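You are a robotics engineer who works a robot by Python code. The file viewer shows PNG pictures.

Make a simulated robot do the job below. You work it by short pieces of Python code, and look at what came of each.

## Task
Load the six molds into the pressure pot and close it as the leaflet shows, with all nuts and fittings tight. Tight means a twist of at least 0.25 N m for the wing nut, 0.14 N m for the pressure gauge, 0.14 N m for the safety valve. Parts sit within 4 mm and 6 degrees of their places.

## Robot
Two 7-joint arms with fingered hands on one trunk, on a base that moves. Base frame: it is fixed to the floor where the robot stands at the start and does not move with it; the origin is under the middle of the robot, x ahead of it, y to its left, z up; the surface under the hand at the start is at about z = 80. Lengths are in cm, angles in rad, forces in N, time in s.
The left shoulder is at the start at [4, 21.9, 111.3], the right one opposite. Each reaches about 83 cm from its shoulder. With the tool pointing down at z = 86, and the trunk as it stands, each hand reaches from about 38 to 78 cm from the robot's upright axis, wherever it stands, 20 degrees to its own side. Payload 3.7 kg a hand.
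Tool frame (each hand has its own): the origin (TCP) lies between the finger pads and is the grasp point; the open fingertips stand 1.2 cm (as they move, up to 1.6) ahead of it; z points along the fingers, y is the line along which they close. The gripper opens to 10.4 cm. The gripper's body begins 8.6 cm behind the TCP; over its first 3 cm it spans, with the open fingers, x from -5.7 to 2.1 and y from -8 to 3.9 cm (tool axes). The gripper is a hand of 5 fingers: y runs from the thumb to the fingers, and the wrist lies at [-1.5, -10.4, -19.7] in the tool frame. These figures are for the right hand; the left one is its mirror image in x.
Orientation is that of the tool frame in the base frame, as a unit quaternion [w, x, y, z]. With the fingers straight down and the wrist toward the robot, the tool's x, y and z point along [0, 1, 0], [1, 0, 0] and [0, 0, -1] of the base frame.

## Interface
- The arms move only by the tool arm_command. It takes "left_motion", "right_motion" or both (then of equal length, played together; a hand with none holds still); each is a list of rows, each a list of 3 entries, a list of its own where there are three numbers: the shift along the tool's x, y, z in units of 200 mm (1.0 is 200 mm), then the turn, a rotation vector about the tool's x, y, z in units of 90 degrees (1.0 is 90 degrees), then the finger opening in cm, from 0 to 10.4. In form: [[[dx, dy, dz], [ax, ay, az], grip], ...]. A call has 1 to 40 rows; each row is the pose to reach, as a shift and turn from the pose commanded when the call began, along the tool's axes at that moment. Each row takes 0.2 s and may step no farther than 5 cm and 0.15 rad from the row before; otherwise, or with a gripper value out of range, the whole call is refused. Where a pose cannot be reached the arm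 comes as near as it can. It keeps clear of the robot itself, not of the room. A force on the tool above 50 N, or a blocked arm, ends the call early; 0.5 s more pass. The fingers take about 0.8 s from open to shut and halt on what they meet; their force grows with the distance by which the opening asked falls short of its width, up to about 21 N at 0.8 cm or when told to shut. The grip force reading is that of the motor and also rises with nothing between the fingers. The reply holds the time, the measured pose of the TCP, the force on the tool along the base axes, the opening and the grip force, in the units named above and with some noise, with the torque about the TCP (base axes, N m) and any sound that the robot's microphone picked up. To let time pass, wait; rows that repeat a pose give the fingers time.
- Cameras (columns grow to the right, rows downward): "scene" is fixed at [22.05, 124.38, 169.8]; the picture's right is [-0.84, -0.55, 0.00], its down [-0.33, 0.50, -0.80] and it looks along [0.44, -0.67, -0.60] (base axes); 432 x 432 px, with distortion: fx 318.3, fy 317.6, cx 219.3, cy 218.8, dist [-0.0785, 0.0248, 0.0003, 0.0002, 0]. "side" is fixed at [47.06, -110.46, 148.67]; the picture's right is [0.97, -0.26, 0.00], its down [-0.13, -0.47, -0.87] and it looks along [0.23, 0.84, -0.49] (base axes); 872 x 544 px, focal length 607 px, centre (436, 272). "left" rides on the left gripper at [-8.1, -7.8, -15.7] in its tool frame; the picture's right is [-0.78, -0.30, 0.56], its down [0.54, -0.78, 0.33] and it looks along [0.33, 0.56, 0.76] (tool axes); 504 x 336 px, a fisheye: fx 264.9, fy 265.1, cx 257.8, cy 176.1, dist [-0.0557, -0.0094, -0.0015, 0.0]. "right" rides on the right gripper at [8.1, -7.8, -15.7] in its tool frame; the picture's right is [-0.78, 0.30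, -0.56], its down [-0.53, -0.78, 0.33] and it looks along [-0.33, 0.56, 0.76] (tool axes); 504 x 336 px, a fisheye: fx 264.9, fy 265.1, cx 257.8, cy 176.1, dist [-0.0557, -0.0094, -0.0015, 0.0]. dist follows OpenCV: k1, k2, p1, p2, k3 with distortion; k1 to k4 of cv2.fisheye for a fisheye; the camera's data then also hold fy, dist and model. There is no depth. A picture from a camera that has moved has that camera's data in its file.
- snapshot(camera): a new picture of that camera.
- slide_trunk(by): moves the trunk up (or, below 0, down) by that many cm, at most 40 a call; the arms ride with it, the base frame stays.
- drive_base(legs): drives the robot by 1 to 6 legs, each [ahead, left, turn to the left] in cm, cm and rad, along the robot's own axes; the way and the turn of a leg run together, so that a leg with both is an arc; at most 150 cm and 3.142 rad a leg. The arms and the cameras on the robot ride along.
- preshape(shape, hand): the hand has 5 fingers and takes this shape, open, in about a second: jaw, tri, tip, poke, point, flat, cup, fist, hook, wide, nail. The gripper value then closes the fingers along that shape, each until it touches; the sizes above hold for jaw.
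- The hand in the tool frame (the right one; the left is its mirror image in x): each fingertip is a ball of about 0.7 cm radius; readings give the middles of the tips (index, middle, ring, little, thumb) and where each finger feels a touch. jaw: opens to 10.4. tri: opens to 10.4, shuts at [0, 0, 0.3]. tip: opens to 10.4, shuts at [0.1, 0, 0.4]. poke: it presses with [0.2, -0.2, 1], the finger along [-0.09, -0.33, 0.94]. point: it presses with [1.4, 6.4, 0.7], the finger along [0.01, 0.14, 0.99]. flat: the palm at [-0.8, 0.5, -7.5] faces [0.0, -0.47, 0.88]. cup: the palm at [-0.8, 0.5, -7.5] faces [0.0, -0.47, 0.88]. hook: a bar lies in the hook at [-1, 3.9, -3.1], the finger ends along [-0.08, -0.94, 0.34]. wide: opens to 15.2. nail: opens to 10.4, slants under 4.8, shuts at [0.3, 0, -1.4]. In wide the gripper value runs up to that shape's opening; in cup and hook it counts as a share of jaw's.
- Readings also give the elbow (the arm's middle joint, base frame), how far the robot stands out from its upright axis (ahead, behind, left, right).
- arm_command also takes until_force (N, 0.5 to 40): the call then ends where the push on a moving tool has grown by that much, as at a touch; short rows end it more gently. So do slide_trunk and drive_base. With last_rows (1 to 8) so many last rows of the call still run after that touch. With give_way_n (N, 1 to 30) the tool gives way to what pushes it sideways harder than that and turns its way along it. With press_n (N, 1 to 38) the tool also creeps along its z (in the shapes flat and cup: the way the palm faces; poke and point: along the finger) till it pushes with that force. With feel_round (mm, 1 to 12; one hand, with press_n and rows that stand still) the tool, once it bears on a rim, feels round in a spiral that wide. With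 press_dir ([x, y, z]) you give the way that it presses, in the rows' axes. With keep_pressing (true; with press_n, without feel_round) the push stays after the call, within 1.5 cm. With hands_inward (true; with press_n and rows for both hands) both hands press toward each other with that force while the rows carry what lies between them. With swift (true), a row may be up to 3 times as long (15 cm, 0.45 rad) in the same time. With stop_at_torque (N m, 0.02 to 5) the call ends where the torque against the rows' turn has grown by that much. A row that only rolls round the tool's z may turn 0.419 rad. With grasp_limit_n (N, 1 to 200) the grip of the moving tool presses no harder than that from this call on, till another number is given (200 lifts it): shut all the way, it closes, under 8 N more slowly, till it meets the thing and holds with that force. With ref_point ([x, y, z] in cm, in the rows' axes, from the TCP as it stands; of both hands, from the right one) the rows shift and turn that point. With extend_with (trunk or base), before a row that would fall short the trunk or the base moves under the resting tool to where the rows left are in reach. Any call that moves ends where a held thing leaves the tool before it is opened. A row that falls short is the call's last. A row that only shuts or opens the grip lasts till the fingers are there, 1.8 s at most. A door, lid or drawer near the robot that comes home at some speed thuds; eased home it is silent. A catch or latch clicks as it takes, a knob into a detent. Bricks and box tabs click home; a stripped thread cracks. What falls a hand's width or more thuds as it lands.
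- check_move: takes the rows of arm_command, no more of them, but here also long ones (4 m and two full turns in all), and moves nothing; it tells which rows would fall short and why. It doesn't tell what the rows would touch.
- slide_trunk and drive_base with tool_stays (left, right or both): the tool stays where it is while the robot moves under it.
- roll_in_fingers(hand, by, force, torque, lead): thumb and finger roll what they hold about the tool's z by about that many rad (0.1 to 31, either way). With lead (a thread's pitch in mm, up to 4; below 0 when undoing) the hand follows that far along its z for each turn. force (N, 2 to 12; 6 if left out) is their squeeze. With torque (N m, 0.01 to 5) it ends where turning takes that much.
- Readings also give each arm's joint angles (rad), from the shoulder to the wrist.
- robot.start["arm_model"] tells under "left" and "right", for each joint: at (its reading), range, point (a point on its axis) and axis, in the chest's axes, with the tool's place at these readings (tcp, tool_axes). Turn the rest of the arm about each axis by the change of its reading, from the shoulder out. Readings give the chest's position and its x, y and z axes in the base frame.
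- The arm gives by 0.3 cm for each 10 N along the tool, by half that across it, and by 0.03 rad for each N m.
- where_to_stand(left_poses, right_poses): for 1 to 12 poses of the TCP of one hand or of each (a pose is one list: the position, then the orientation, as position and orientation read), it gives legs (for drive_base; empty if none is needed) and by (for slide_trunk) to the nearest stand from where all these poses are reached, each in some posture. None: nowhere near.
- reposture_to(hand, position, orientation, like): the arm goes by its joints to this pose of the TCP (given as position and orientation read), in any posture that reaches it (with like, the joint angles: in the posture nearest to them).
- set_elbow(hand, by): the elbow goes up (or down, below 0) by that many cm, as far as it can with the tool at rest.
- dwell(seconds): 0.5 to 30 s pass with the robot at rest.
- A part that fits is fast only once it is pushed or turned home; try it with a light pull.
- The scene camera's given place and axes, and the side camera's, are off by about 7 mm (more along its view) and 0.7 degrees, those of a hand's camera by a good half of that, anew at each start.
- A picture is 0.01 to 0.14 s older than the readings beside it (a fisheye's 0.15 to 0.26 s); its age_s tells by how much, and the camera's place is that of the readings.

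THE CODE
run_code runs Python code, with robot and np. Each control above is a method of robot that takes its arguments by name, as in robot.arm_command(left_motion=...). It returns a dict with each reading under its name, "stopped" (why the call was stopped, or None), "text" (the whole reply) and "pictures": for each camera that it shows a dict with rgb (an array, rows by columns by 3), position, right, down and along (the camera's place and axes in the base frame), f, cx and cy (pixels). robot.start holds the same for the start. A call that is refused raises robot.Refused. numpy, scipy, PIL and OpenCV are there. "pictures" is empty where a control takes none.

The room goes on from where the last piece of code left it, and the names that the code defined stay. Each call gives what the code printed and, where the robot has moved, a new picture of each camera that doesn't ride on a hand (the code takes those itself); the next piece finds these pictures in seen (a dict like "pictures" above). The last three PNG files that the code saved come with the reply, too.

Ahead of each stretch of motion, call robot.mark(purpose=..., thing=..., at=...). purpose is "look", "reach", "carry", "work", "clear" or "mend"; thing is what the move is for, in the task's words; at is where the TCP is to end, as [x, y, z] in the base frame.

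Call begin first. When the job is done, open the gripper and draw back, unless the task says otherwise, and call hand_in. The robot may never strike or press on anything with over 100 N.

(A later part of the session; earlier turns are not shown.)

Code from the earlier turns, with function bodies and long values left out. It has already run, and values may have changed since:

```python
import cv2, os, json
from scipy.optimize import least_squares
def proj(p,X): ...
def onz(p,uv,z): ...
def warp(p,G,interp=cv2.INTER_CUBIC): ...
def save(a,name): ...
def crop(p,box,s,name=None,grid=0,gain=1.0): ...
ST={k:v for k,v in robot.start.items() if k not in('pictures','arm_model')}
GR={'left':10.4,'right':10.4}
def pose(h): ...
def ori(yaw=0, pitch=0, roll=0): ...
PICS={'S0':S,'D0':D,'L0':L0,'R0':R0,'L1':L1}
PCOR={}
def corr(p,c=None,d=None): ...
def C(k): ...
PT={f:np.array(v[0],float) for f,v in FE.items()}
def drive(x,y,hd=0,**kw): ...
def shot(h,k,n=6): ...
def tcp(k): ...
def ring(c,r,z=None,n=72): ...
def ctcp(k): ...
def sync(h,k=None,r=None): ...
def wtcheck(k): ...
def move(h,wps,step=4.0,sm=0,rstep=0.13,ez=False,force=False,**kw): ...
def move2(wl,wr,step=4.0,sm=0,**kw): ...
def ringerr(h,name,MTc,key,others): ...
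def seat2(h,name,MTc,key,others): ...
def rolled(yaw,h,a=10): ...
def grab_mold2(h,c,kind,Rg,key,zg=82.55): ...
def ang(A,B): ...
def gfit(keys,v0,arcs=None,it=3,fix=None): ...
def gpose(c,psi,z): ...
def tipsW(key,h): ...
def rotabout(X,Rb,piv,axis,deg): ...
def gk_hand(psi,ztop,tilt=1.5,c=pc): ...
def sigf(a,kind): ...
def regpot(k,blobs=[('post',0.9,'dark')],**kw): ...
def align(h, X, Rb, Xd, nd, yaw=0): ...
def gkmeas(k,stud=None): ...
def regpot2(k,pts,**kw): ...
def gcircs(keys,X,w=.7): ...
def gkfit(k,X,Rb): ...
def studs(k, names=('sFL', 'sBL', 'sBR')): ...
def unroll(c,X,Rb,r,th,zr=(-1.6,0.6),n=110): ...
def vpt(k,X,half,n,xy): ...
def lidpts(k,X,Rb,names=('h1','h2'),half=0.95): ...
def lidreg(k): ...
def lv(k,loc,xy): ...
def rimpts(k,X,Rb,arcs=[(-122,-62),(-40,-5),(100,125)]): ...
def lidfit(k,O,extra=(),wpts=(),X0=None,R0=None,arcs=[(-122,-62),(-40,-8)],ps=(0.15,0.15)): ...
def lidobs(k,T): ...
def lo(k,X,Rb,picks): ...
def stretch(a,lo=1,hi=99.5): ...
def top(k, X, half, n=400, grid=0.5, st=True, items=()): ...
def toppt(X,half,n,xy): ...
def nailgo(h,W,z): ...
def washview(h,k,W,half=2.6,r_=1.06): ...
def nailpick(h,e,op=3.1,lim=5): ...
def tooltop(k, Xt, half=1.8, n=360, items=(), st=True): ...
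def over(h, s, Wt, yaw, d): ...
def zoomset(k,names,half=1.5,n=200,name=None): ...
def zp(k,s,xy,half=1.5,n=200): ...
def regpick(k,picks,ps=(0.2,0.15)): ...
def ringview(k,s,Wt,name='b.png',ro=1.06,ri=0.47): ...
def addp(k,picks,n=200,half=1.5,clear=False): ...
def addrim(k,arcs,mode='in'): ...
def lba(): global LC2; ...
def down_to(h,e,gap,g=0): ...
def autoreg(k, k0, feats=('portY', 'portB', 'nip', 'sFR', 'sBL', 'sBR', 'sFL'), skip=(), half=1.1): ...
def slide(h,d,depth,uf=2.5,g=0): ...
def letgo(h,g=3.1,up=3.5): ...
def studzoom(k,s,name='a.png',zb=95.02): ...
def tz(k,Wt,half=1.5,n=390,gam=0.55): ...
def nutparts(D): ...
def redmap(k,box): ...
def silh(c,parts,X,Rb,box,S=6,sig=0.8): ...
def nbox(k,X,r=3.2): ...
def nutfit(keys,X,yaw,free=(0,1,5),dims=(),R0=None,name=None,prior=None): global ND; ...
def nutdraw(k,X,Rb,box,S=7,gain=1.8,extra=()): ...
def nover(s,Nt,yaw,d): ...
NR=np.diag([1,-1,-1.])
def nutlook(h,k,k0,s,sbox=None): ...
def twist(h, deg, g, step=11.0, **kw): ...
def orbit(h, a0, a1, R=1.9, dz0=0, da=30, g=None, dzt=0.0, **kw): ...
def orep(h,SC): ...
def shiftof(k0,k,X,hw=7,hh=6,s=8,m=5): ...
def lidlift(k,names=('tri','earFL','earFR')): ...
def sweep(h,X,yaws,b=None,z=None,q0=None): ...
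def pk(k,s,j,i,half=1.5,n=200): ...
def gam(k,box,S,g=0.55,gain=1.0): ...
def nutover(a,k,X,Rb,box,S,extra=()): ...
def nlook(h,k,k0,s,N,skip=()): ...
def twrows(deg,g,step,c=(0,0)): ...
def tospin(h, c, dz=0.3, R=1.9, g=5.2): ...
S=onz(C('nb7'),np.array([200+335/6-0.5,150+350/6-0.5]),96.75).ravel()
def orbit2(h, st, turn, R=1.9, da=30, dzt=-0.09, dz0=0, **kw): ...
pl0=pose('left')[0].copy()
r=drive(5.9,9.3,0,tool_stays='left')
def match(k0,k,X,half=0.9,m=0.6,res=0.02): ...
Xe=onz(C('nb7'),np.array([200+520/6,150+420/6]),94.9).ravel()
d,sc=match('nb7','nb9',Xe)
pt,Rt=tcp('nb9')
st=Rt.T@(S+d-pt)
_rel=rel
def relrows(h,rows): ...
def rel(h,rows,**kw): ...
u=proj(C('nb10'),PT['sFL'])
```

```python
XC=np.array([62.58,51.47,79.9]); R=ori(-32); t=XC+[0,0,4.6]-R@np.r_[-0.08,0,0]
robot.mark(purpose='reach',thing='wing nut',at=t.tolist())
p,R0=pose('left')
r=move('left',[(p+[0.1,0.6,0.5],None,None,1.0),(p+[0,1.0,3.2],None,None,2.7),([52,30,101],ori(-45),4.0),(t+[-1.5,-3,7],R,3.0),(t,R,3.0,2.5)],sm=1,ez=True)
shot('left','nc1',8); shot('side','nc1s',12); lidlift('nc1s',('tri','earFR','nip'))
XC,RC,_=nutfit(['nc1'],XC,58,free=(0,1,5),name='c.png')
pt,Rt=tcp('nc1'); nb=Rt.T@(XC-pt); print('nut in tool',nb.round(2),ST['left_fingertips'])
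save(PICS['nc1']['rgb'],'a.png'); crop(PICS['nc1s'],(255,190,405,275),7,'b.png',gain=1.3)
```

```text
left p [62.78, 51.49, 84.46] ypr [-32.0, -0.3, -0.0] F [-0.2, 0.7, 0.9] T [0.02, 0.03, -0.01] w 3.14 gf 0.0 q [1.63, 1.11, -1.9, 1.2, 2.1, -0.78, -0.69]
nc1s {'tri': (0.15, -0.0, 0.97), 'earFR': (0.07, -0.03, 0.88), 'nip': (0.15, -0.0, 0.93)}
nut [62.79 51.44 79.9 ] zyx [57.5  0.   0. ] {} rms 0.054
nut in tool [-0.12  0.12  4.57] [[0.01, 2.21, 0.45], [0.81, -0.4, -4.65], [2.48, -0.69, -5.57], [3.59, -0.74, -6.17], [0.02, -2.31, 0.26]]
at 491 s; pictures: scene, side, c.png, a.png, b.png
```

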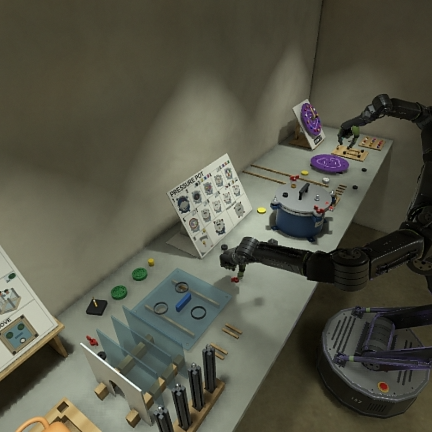

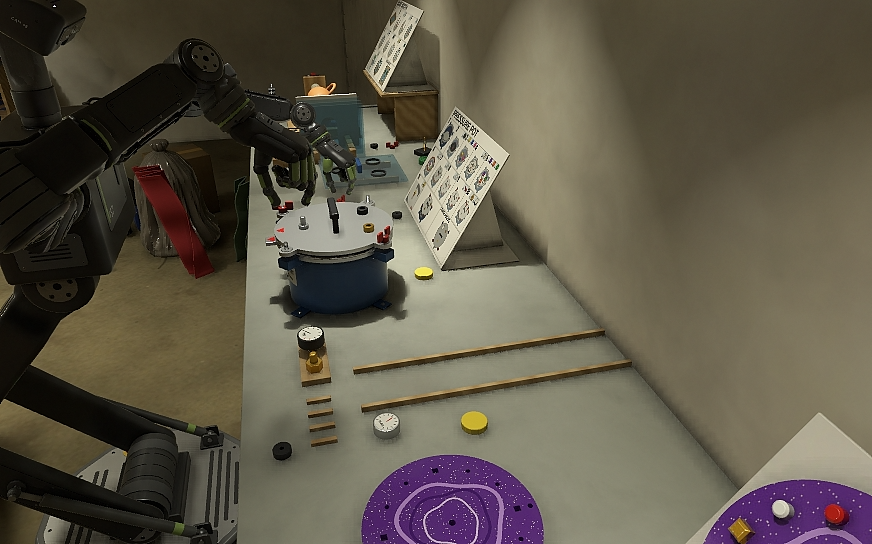

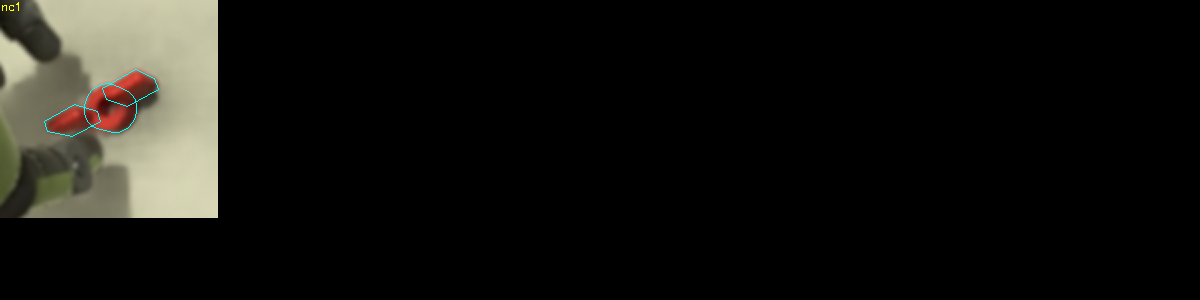

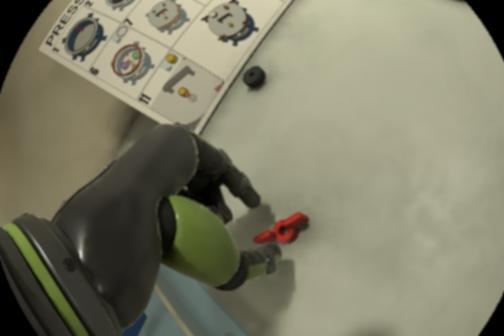

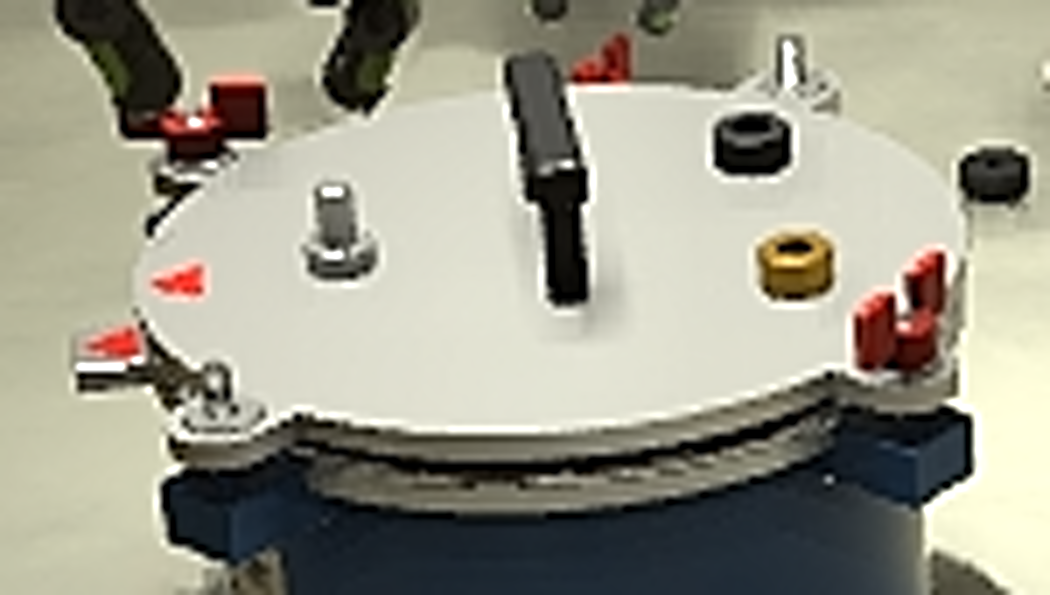

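```python
e=Rt@np.array([nb[0]-0.08,nb[1]-0.12,0])
robot.mark(purpose='reach',thing='wing nut',at=[float(XC[0]),float(XC[1]),81.2])
rows=[([e[0]*.7,e[1]*.7,-0.6],0,3.0),([e[0],e[1],-1.3],0,3.0)]+[([e[0],e[1],-d],0,3.0) for d in (1.8,2.3,2.7,3.0,3.15,3.3,3.45,3.6,3.75,3.75)]
r=rel('left',rows,until_force=2.5)
shot('left','nc2',8)
pt,Rt=tcp('nc2'); X2,_,_=nutfit(['nc2'],pt+Rt@[0,0.1,1.2],57.5,free=(0,1,5),name='c.png')
print('nut in tool',(Rt.T@(X2-pt)).round(2),ST['left_fingertips'])
```

```text
left p [62.52, 51.22, 81.24] ypr [-32.0, -0.3, -0.0] F [0.4, 0.1, 1.1] T [-0.02, -0.01, -0.01] w 3.18 gf 0.0 q [1.57, 1.09, -1.93, 1.19, 2.15, -0.7, -0.74]
     stopped in row 10 (left hand): the force on the tool changed by as much as was asked; the commanded pose now lies on the row's line, as far along as the tool go {'left_touch': [[-0.34, 2.36, 1.2], None, None, None, None]}
nut [62.55 51.44 80.05] zyx [57.6  0.   0. ] {} rms 0.1
nut in tool [ 0.15 -0.04  1.2 ] [[0.01, 2.21, 0.45], [0.81, -0.4, -4.65], [2.48, -0.69, -5.57], [3.59, -0.74, -6.17], [0.02, -2.31, 0.26]]
at 494 s; pictures: scene, side, c.png
```

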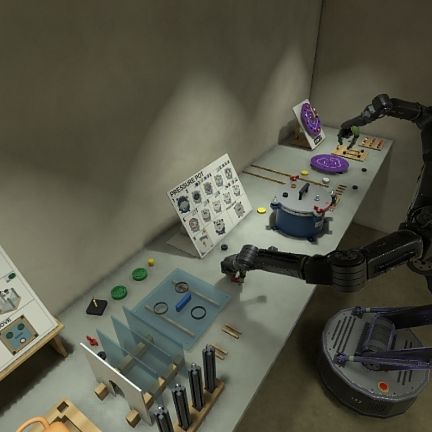

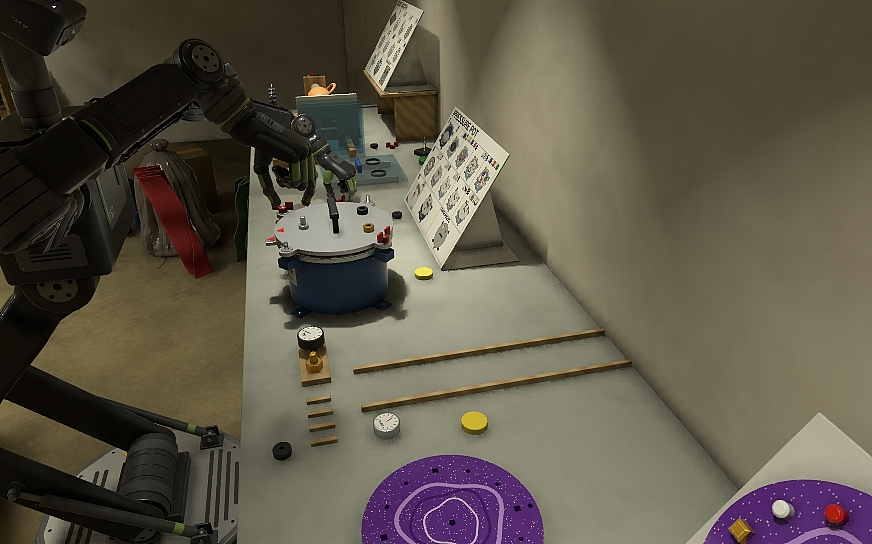

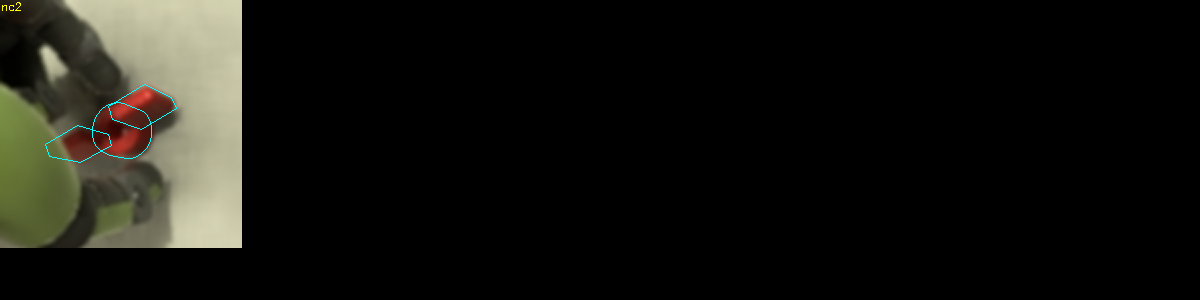

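```python
r=rel('left',[([0,0,0.02],0,0.6)]*2,grasp_limit_n=10)
print(ST['left_fingertips'])
assert ST['left_grip_width']>1.2
NL=np.array([-0.05,0.1,1.22]); t,R=nover('sBL',NL,65,1.6)
robot.mark(purpose='carry',thing='wing nut',at=t.tolist())
p,R0=pose('left')
r=move('left',[(p+[0,0,1.5],None,None,0.8),(p+[0,-1,7],None,None,3),([64,30,100.5],ori(25),None),(t+[0,2.5,1.6],ori(62),None),(t,R,None,1.5)],sm=1,ez=True)
shot('left','nc4',10); shot('side','nc4s',12)
save(PICS['nc4']['rgb'],'c.png')
zoomset('nc4',['nip','sFL','sBL','portB','portY'],name='b.png')
def nshow(h,k,s,N):
    pt,Rt=ctcp(k); B=pt+Rt@N; print('nut base',B.round(2),'stud minus base',(PT[s]-B).round(2),ST[h+'_fingertips'][0],ST[h+'_fingertips'][4])
    ex=[(ring(PT[s],0.38,n=12),(0,255,0)),(ring(np.r_[PT[s][:2],95.24],1.06,n=16),(0,255,0))]
    u=proj(C(k+'s'),PT[s]); b=(int(u[0])-20,int(u[1])-22,int(u[0])+20,int(u[1])+13); box=(225,190,315,260) if h=='left' else (205,190,295,260)
    g=gam(k,box,8,0.7); gs=gam(k+'s',b,16,0.7)
    save(np.concatenate([np.concatenate([g,gs],1),np.concatenate([nutover(g,k,B,Rt@NR,box,8,ex),nutover(gs,k+'s',B,Rt@NR,b,16,ex)],1)],0),'a.png'); return B
nshow('left','nc4','sBL',NL)
```

```text
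left p [62.46, 51.22, 81.19] ypr [-32.0, -0.3, -0.1] F [-1.0, 0.8, 0.7] T [-0.01, 0.02, 0.0] w 1.82 gf 4.3 q [1.57, 1.09, -1.93, 1.19, 2.15, -0.71, -0.74]
      {'left_touch': [[0.08, 1.01, 0.36], None, None, None, [0.08, -1.08, 0.21]]}
[[-0.06, 1.37, 0.33], [0.83, -0.26, -5.4], [2.49, -0.7, -6.19], [3.62, -0.76, -6.71], [0.04, -1.54, 0.27]]
left p [65.13, 15.55, 99.5] ypr [64.8, 0.2, 0.1] F [0.1, -0.2, -0.3] T [0.0, -0.01, 0.0] w 1.42 gf 4.7 q [1.97, -0.01, -2.04, 1.02, 1.58, -1.72, 2.03]
      {'left_touch': [[0.04, 0.92, 0.35], None, None, None, [0.21, -0.86, 0.32]]}
nut base [65.23 15.7  98.29] stud minus base [-0.2  -0.09 -1.55] [-0.06, 1.46, 0.38] [0.01, -1.53, 0.29]
at 501 s; pictures: scene, side, c.png, b.png, a.png
```

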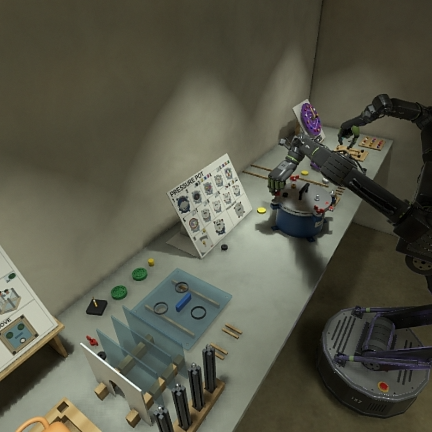

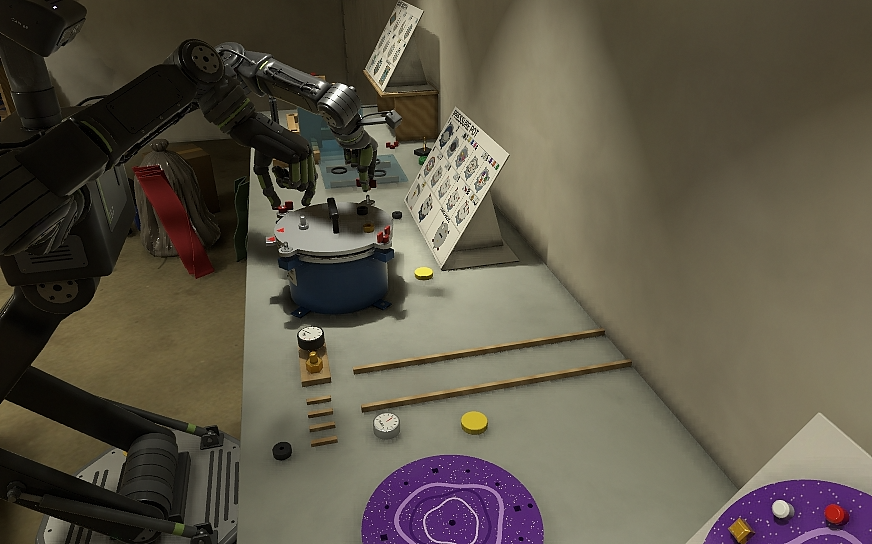

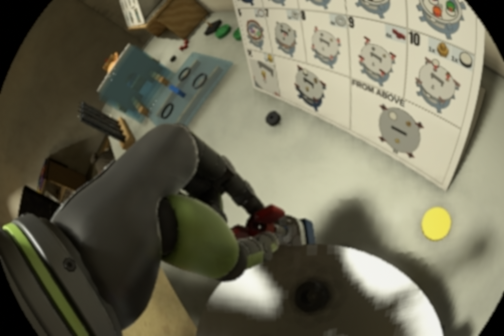

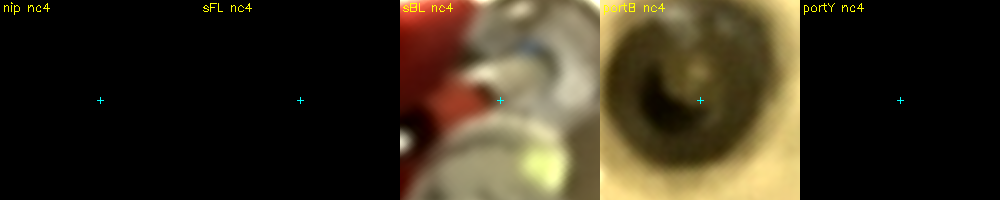

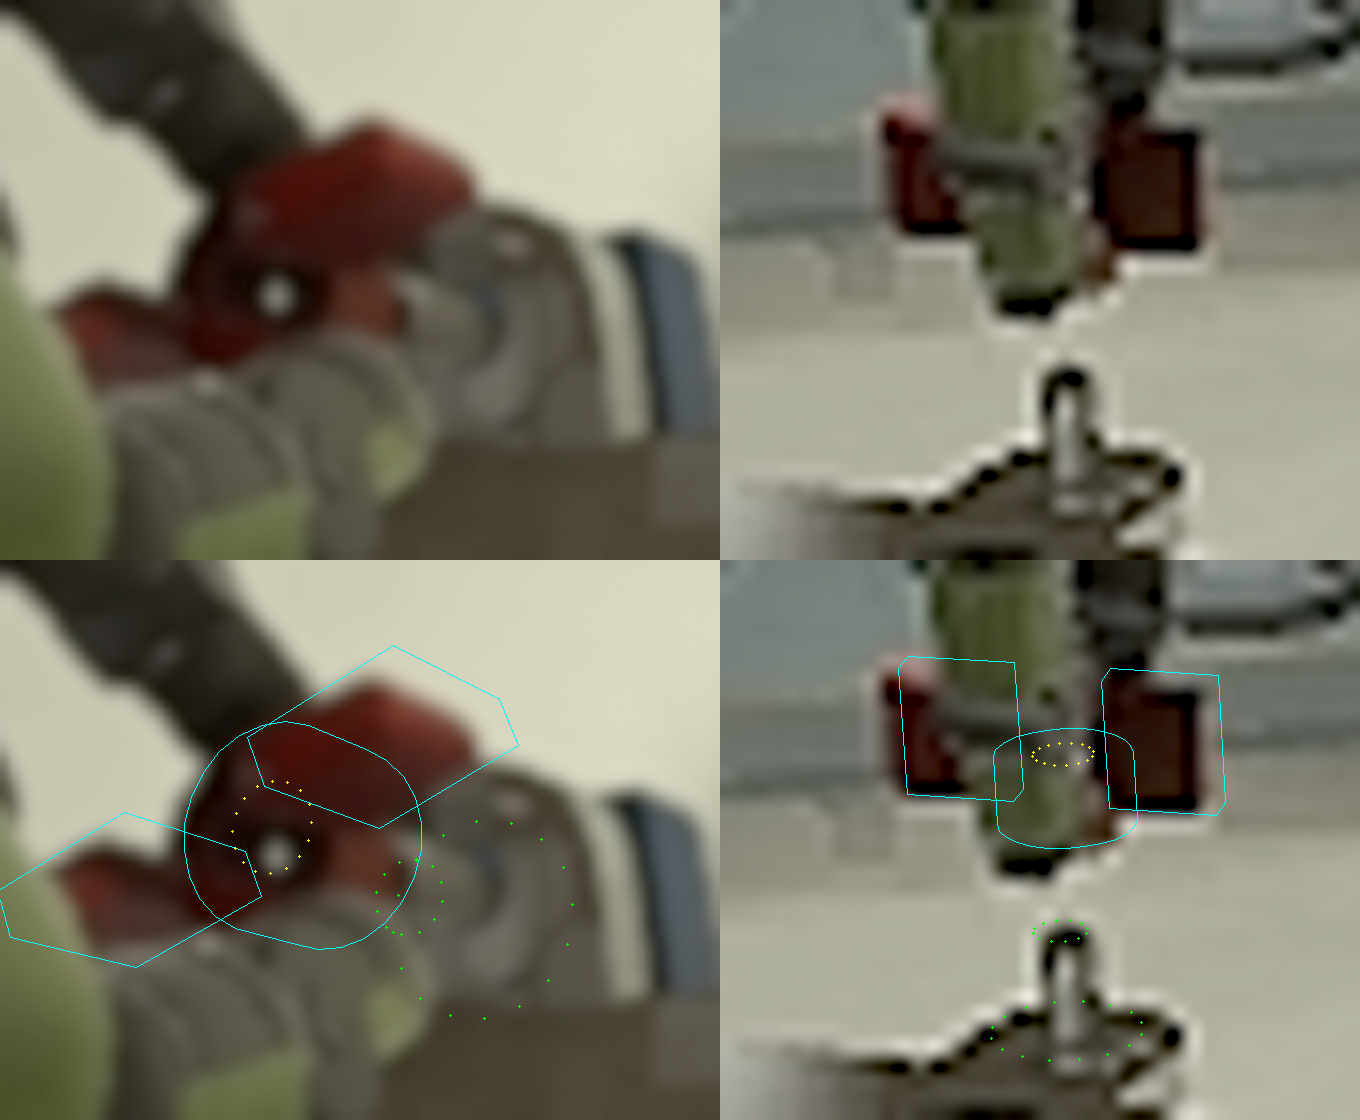

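```python
k='nc4'; pt,Rt=tcp(k)
studzoom(k,'sBL','b.png',zb=95.24)
NL=np.array([0.17,0.02,1.22]); print(nshow('left','nc4','sBL',NL))
print(onz(C(k),np.array([225+455/8-.5,190+322/8-.5]),95.24))
```

```text
nut base [65.   15.72 98.29] stud minus base [ 0.03 -0.12 -1.55] [-0.06, 1.46, 0.38] [0.01, -1.53, 0.29]
[64.99917791 15.72132203 98.28640655]
[65.14322217 16.12901011 95.24      ]
at 501 s; pictures: b.png, a.png
```

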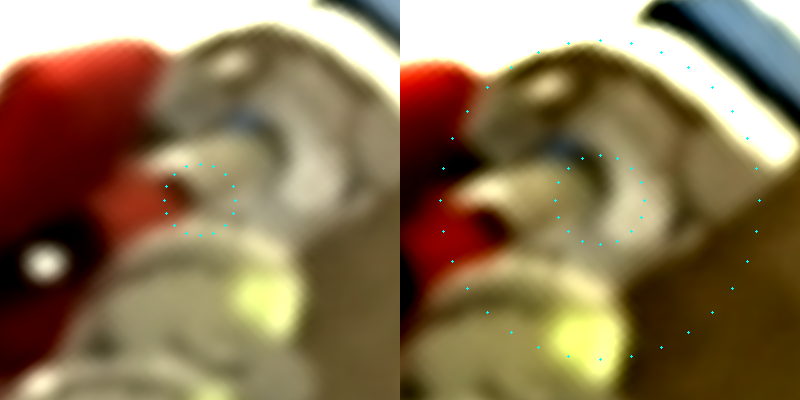

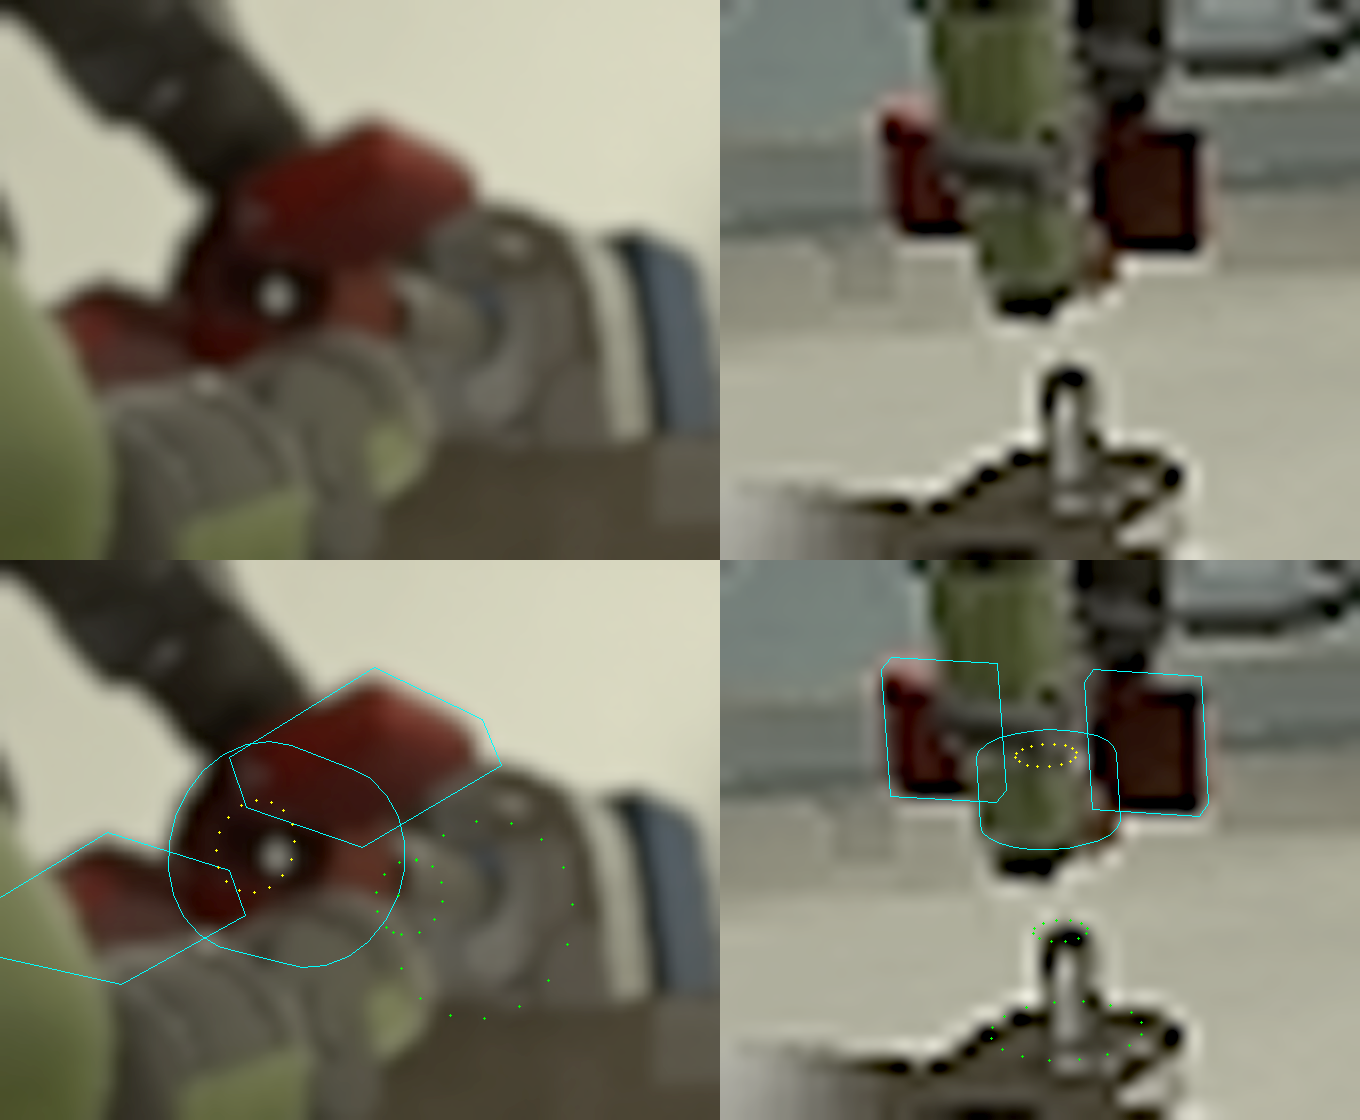

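```python
e=np.array([0.18,0.25,0])
robot.mark(purpose='carry',thing='wing nut',at=[65.3,15.8,96.9])
rows=[([e[0]*.7,e[1]*.7,-0.5],0,0.6),([e[0],e[1],-1.0],0,0.6)]+[([e[0],e[1],-d],0,0.6) for d in (1.25,1.45,1.62,1.8,2.05,2.3,2.5,2.7,2.85,3.0,3.0)]
r=rel('left',rows,until_force=2.5)
shot('left','nc5',10); shot('side','nc5s',12); nshow('left','nc5','sBL',NL)
```

```text
left p [65.13, 15.8, 98.09] ypr [64.8, 0.2, 0.1] F [-0.6, -0.6, 1.6] T [0.03, -0.03, 0.0] w 1.48 gf 6.5 q [1.95, -0.0, -2.04, 1.04, 1.57, -1.7, 2.05]
     stopped in row 7 (left hand): the force on the tool changed by as much as was asked; the commanded pose now lies on the row's line, as far along as the tool got {'left_touch': [[0.09, 0.97, 0.39], None, None, None, [0.28, -0.76, 0.27]]}
nut base [64.99 15.96 96.83] stud minus base [ 0.04 -0.36 -0.1 ] [-0.09, 1.36, 0.41] [-0.06, -1.37, 0.24]
at 503 s; pictures: scene, side, a.png
```

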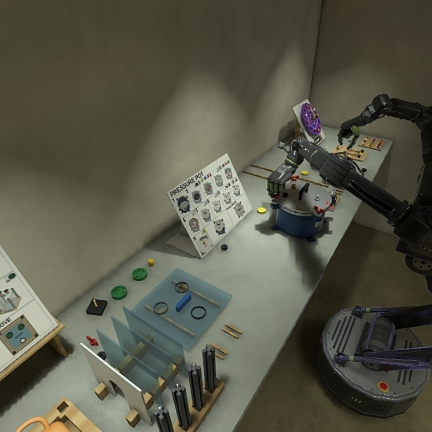

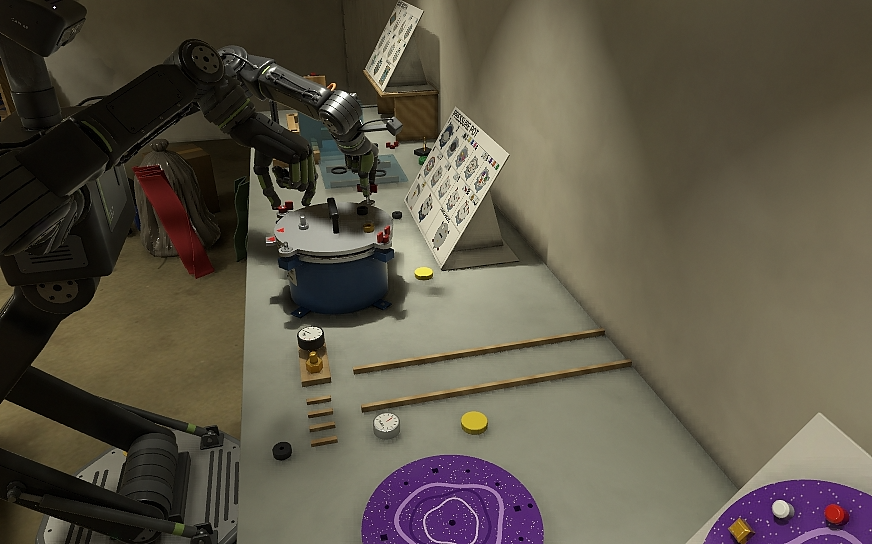

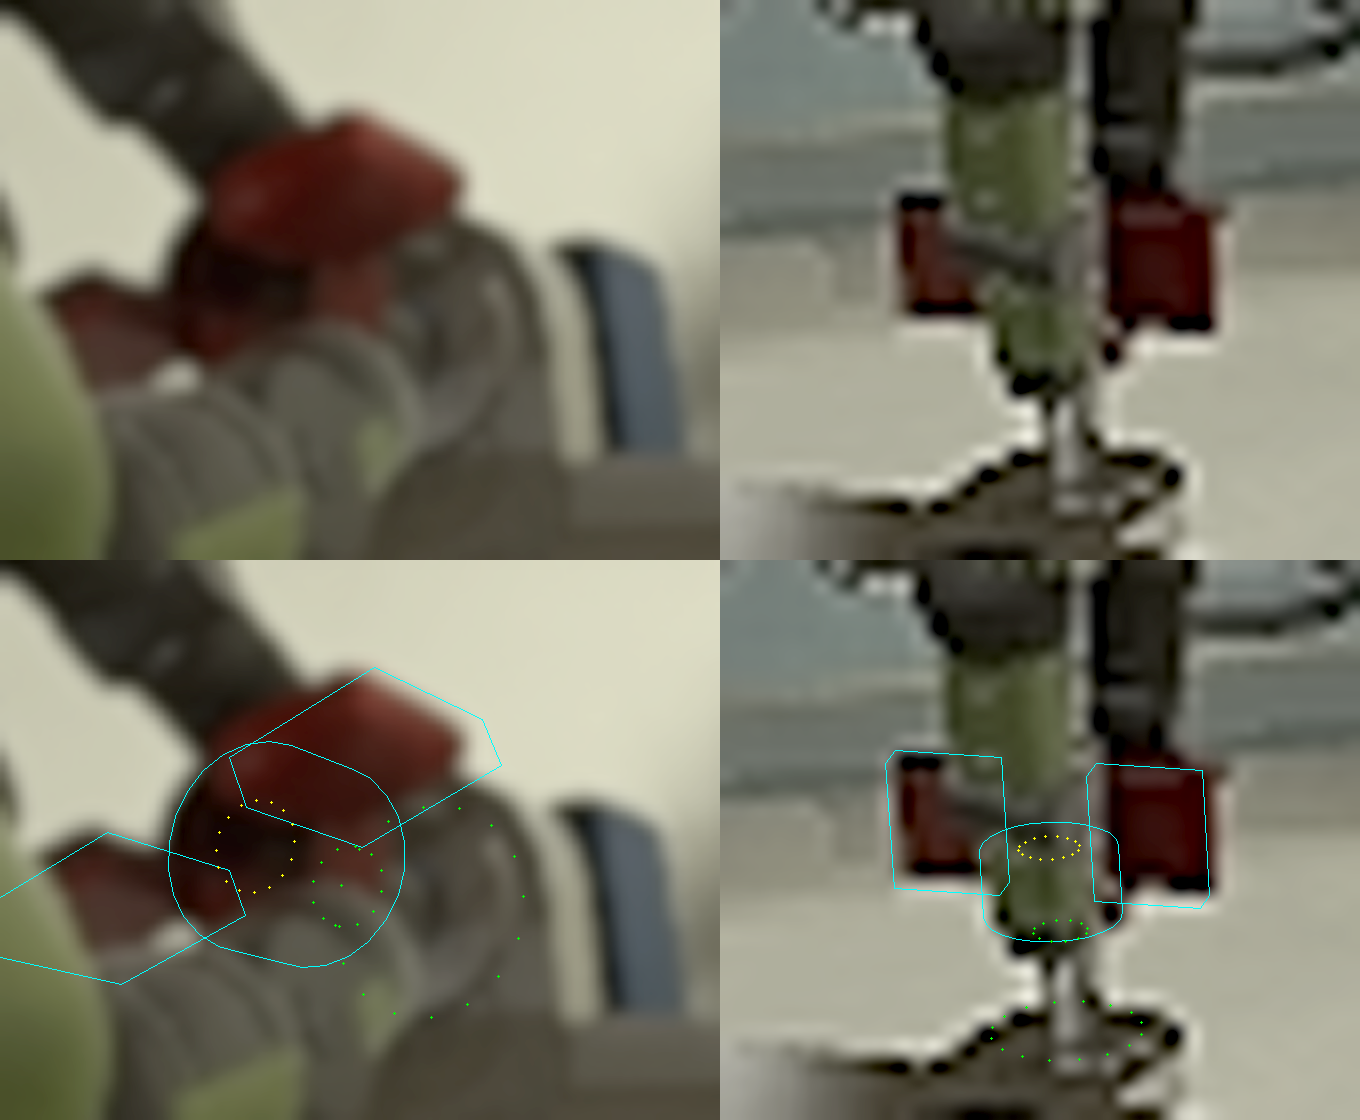

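```python
def rereg(k0,k,pix,half=0.8):
    # pix: (pixel in k0, height); carries k0's frame over to k
    PCOR.pop(k,None); X=[onz(C(k0),np.array(u,float),z).ravel() for u,z in pix]; O=[]
    for x in X:
        d,sc=match(k0,k,x,half=half if x[2]>85 else 2.5); print(x.round(1),d.round(2),round(sc,2))
        if sc>0.85: O.append((x,proj(C(k),x+d)))
    p=PICS[k]
    def f(v): q=corr(p,d=v); return np.concatenate([(proj(q,x)-uv)/0.3 for x,uv in O]+[v/np.repeat((0.25,0.15),3)])
    s=least_squares(f,np.zeros(6),loss='soft_l1'); PCOR[k]=s.x; print(s.x.round(2),f(s.x)[:-6].round(1),ctcp(k)[0].round(2),'moved',(ctcp(k)[0]-ctcp(k0)[0]).round(2))
rereg('nc4','nc5',[((312,294),96.2),((304,226),94.0),((436,222),80.6),((273,118),81),((446,185),80),((300,246),95.0)])
save(np.concatenate([PICS['nc4']['rgb'],PICS['nc5']['rgb']],1),'c.png')
box=(225,190,315,260)
pt,Rt=ctcp('nc5'); S=np.array([65.17,15.99,96.75]); print('stud top in tool',(Rt.T@(S-pt)).round(2))
save(np.concatenate([gam('nc4',box,8,0.6,1.6),gam('nc5',box,8,0.6,1.6)],1),'a.png')
```

```text
[63.3 10.2 96.2] [-0.2  -0.14  0.  ] 0.86
[66.5 15.2 94. ] [-0.22 -0.12  0.  ] 0.99
[75.5  6.3 80.6] [-0.24 -0.1   0.  ] 0.99
[76.1 38.6 81. ] [-0.24 -0.14  0.  ] 1.0
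[80.5  7.6 80. ] [-0.24 -0.1   0.  ] 0.99
[65.1 13.9 95. ] [-0.2  -0.12  0.  ] 0.97
[ 0.02 -0.23  0.04 -0.03 -0.05  0.01] [-0.5 -0.4  0.5 -0.1  0.2 -0.1 -0.1 -0.   0.1  0.   0.   0.5] [65.35 15.98 98.08] moved [ 0.21  0.36 -1.43]
stud top in tool [ 0.16 -0.08  1.33]
at 503 s; pictures: c.png, a.png
```

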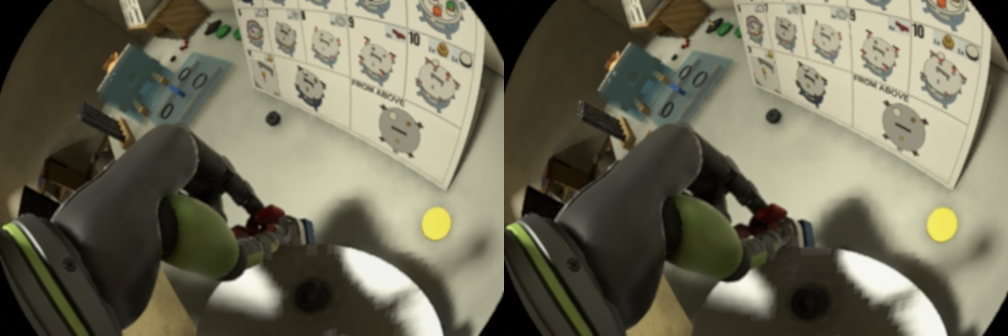

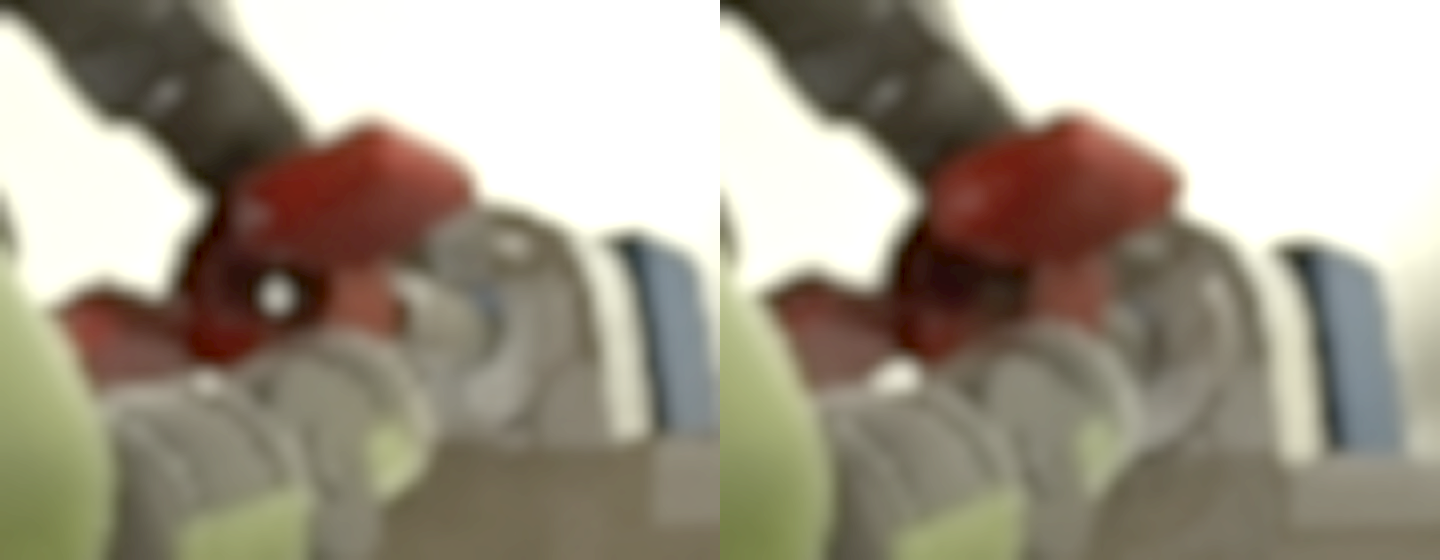

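```python
e=np.array([-0.03,-0.26,0])
rows=[([0,0,0.12],0,0.6),([e[0],e[1],0.14],0,0.6),([e[0],e[1],0.14],0,0.6)]+[([e[0],e[1],-d],0,0.6) for d in (0.05,0.2,0.35,0.55,0.8,1.0,1.2,1.4,1.6,1.6)]
r=rel('left',rows,until_force=3.2)
shot('left','nc6',10); shot('side','nc6s',12)
rereg('nc4','nc6',[((312,294),96.2),((304,226),94.0),((436,222),80.6),((273,118),81),((446,185),80),((300,246),95.0)])
nshow('left','nc6','sBL',NL)
```

```text
left p [65.3, 15.54, 96.96] ypr [65.2, 0.2, 0.2] F [2.0, -1.2, 0.6] T [-0.01, -0.04, 0.01] w 1.42 gf 10.4 q [1.93, -0.01, -2.04, 1.03, 1.56, -1.7, 2.07]
     stopped in row 11 (left hand): the force on the tool changed by as much as was asked; the commanded pose now lies on the row's line, as far along as the tool go {'left_touch': [[0.14, 1.01, 0.37], None, None, None, [0.14, -0.79, 0.27]]}
[63.3 10.2 96.2] [-0.04 -0.18  0.  ] 0.81
[66.5 15.2 94. ] [-0.04 -0.12  0.  ] 0.95
[75.5  6.3 80.6] [-0.08 -0.12  0.  ] 1.0
[76.1 38.6 81. ] [-0.06 -0.14  0.  ] 0.99
[80.5  7.6 80. ] [-0.08 -0.12  0.  ] 0.99
[65.1 13.9 95. ] [-0.02 -0.18  0.  ] 0.86
[-0.09 -0.11  0.04  0.   -0.05  0.03] [ 0.9  0.7  0.1 -0.3  0.2  0.1  0.  -0.  -1.3 -0.4] [65.34 15.69 97.06] moved [ 0.2   0.07 -2.45]
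nut base [65.19 15.79 95.84] stud minus base [-0.16 -0.18  0.9 ] [-0.05, 1.34, 0.43] [-0.04, -1.46, 0.29]
at 505 s; pictures: scene, side, a.png
```

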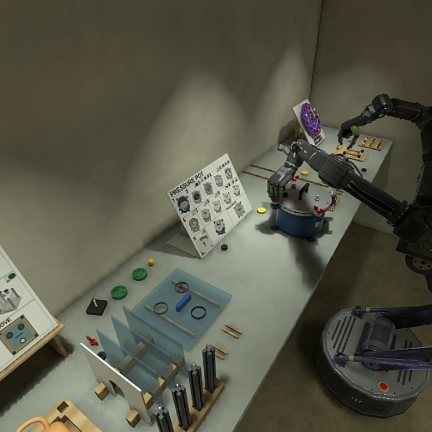

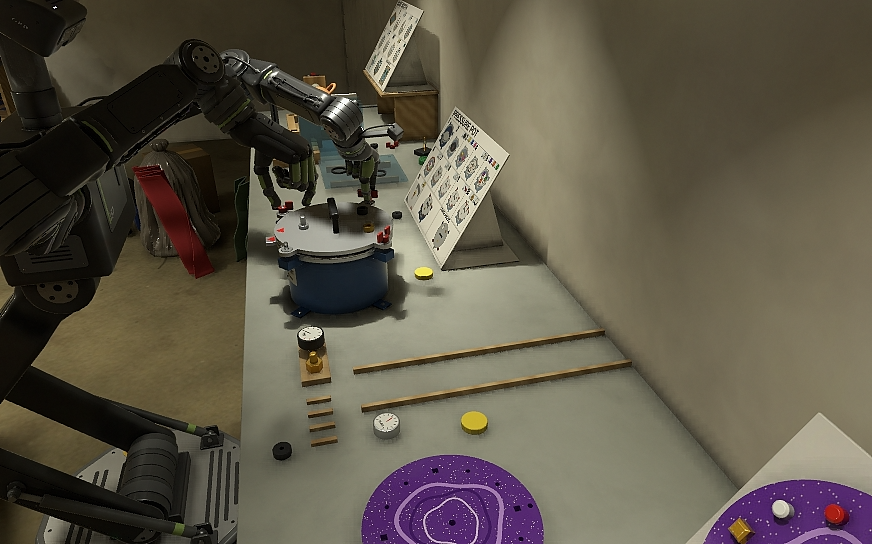

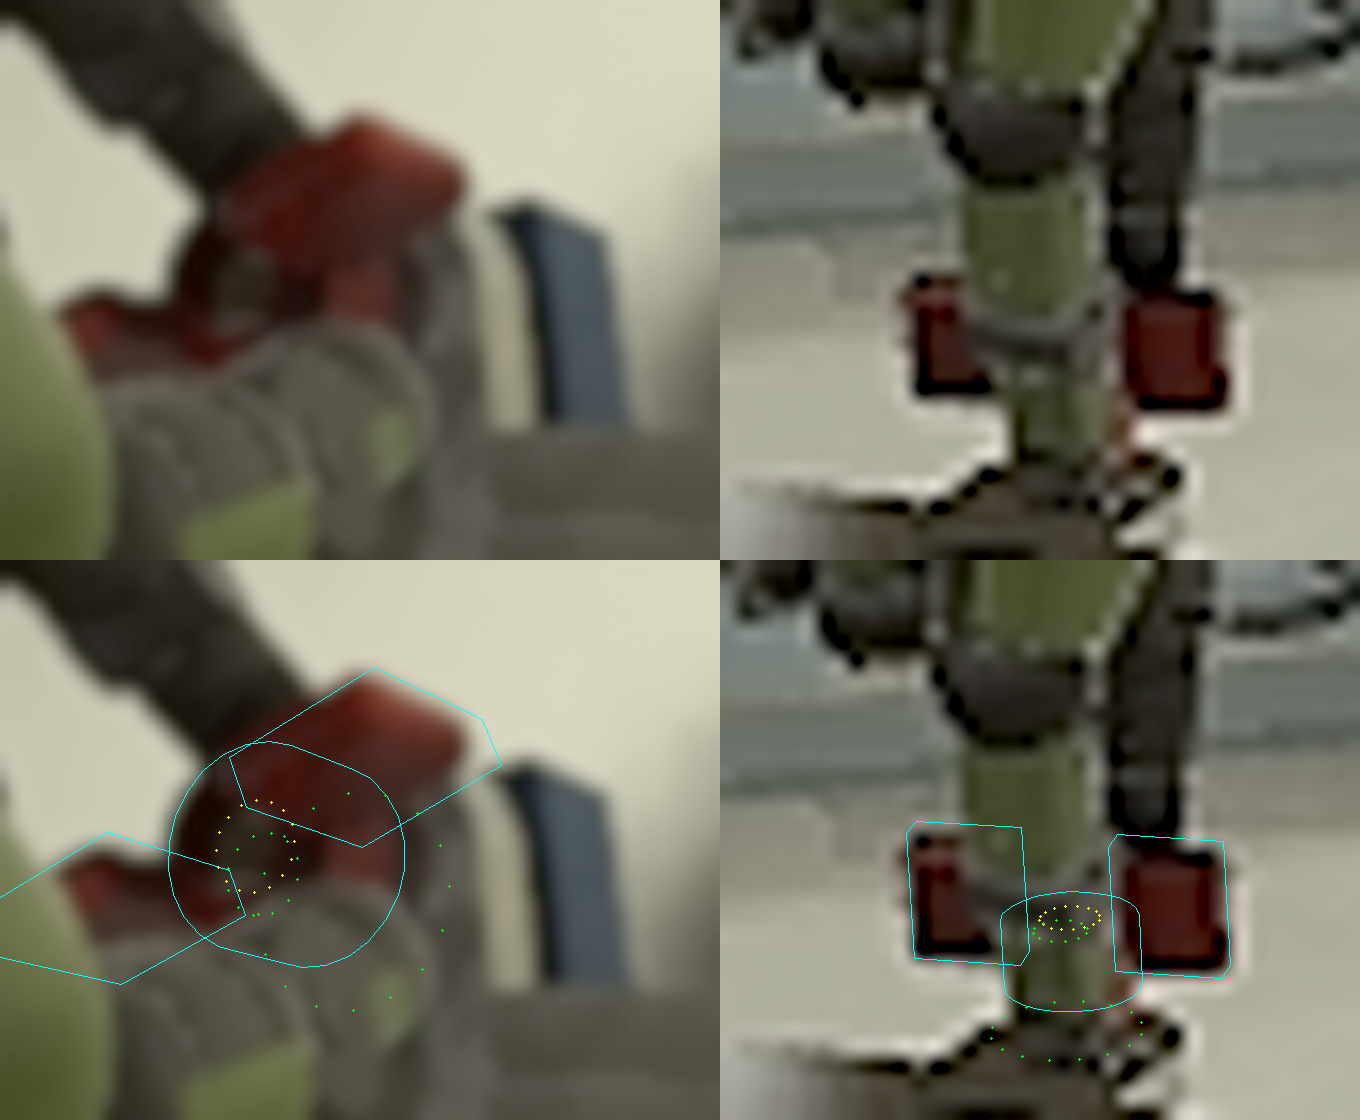

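```python
robot.mark(purpose='work',thing='wing nut',at=[64.9,15.5,96.9])
assert 'every row' in robot.check_move(left_motion=twrows(120,0.6,8,(0.15,0.0)))['text']
r=twist('left',120,0.6,step=10,ref_point=[0.15,0.0,0],press_n=2.5)
shot('left','nc7',8); shot('side','nc7s',10); nshow('left','nc7','sBL',NL)
SC_,a0=tospin('left',(0.15,0.0),dz=0.35)
shot('left','nc8',8); save(gam('nc8',(200,150,330,270),6,0.7),'b.png')
Xn,Rn,_=nutfit(['nc8'],np.r_[PT['sBL'][:2],95.9],43,free=(0,1,5))
pt,Rt=tcp('nc8'); print('in tool',(Rt.T@(Xn-pt)).round(2))
```

```text
left p [64.7, 15.43, 96.85] ypr [-55.1, -0.1, 0.2] F [-4.3, -1.9, 2.4] T [-0.02, -0.01, 0.03] w 1.29 gf 9.8 q [1.73, 0.52, -1.65, 1.34, 1.81, -0.97, -0.17]
      {'left_touch': [[0.13, 0.92, 0.37], None, None, None, [0.26, -0.9, 0.23]]}
turned 120.2 dz -0.11
nut base [64.84 15.48 95.71] stud minus base [0.2  0.13 1.02] [-0.01, 1.33, 0.34] [-0.11, -1.35, 0.2]
left p [64.13, 16.75, 97.22] ypr [-55.0, -0.1, 0.4] F [-0.1, -0.5, -1.0] T [-0.01, -0.03, -0.02] w 5.13 gf 0.1 q [1.74, 0.57, -1.64, 1.38, 1.8, -0.98, -0.17]
nut [64.84 15.54 95.9 ] zyx [37.2  0.   0. ] {} rms 0.155
in tool [-0.15  1.41  1.34]
at 511 s; pictures: scene, side, a.png, b.png
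```

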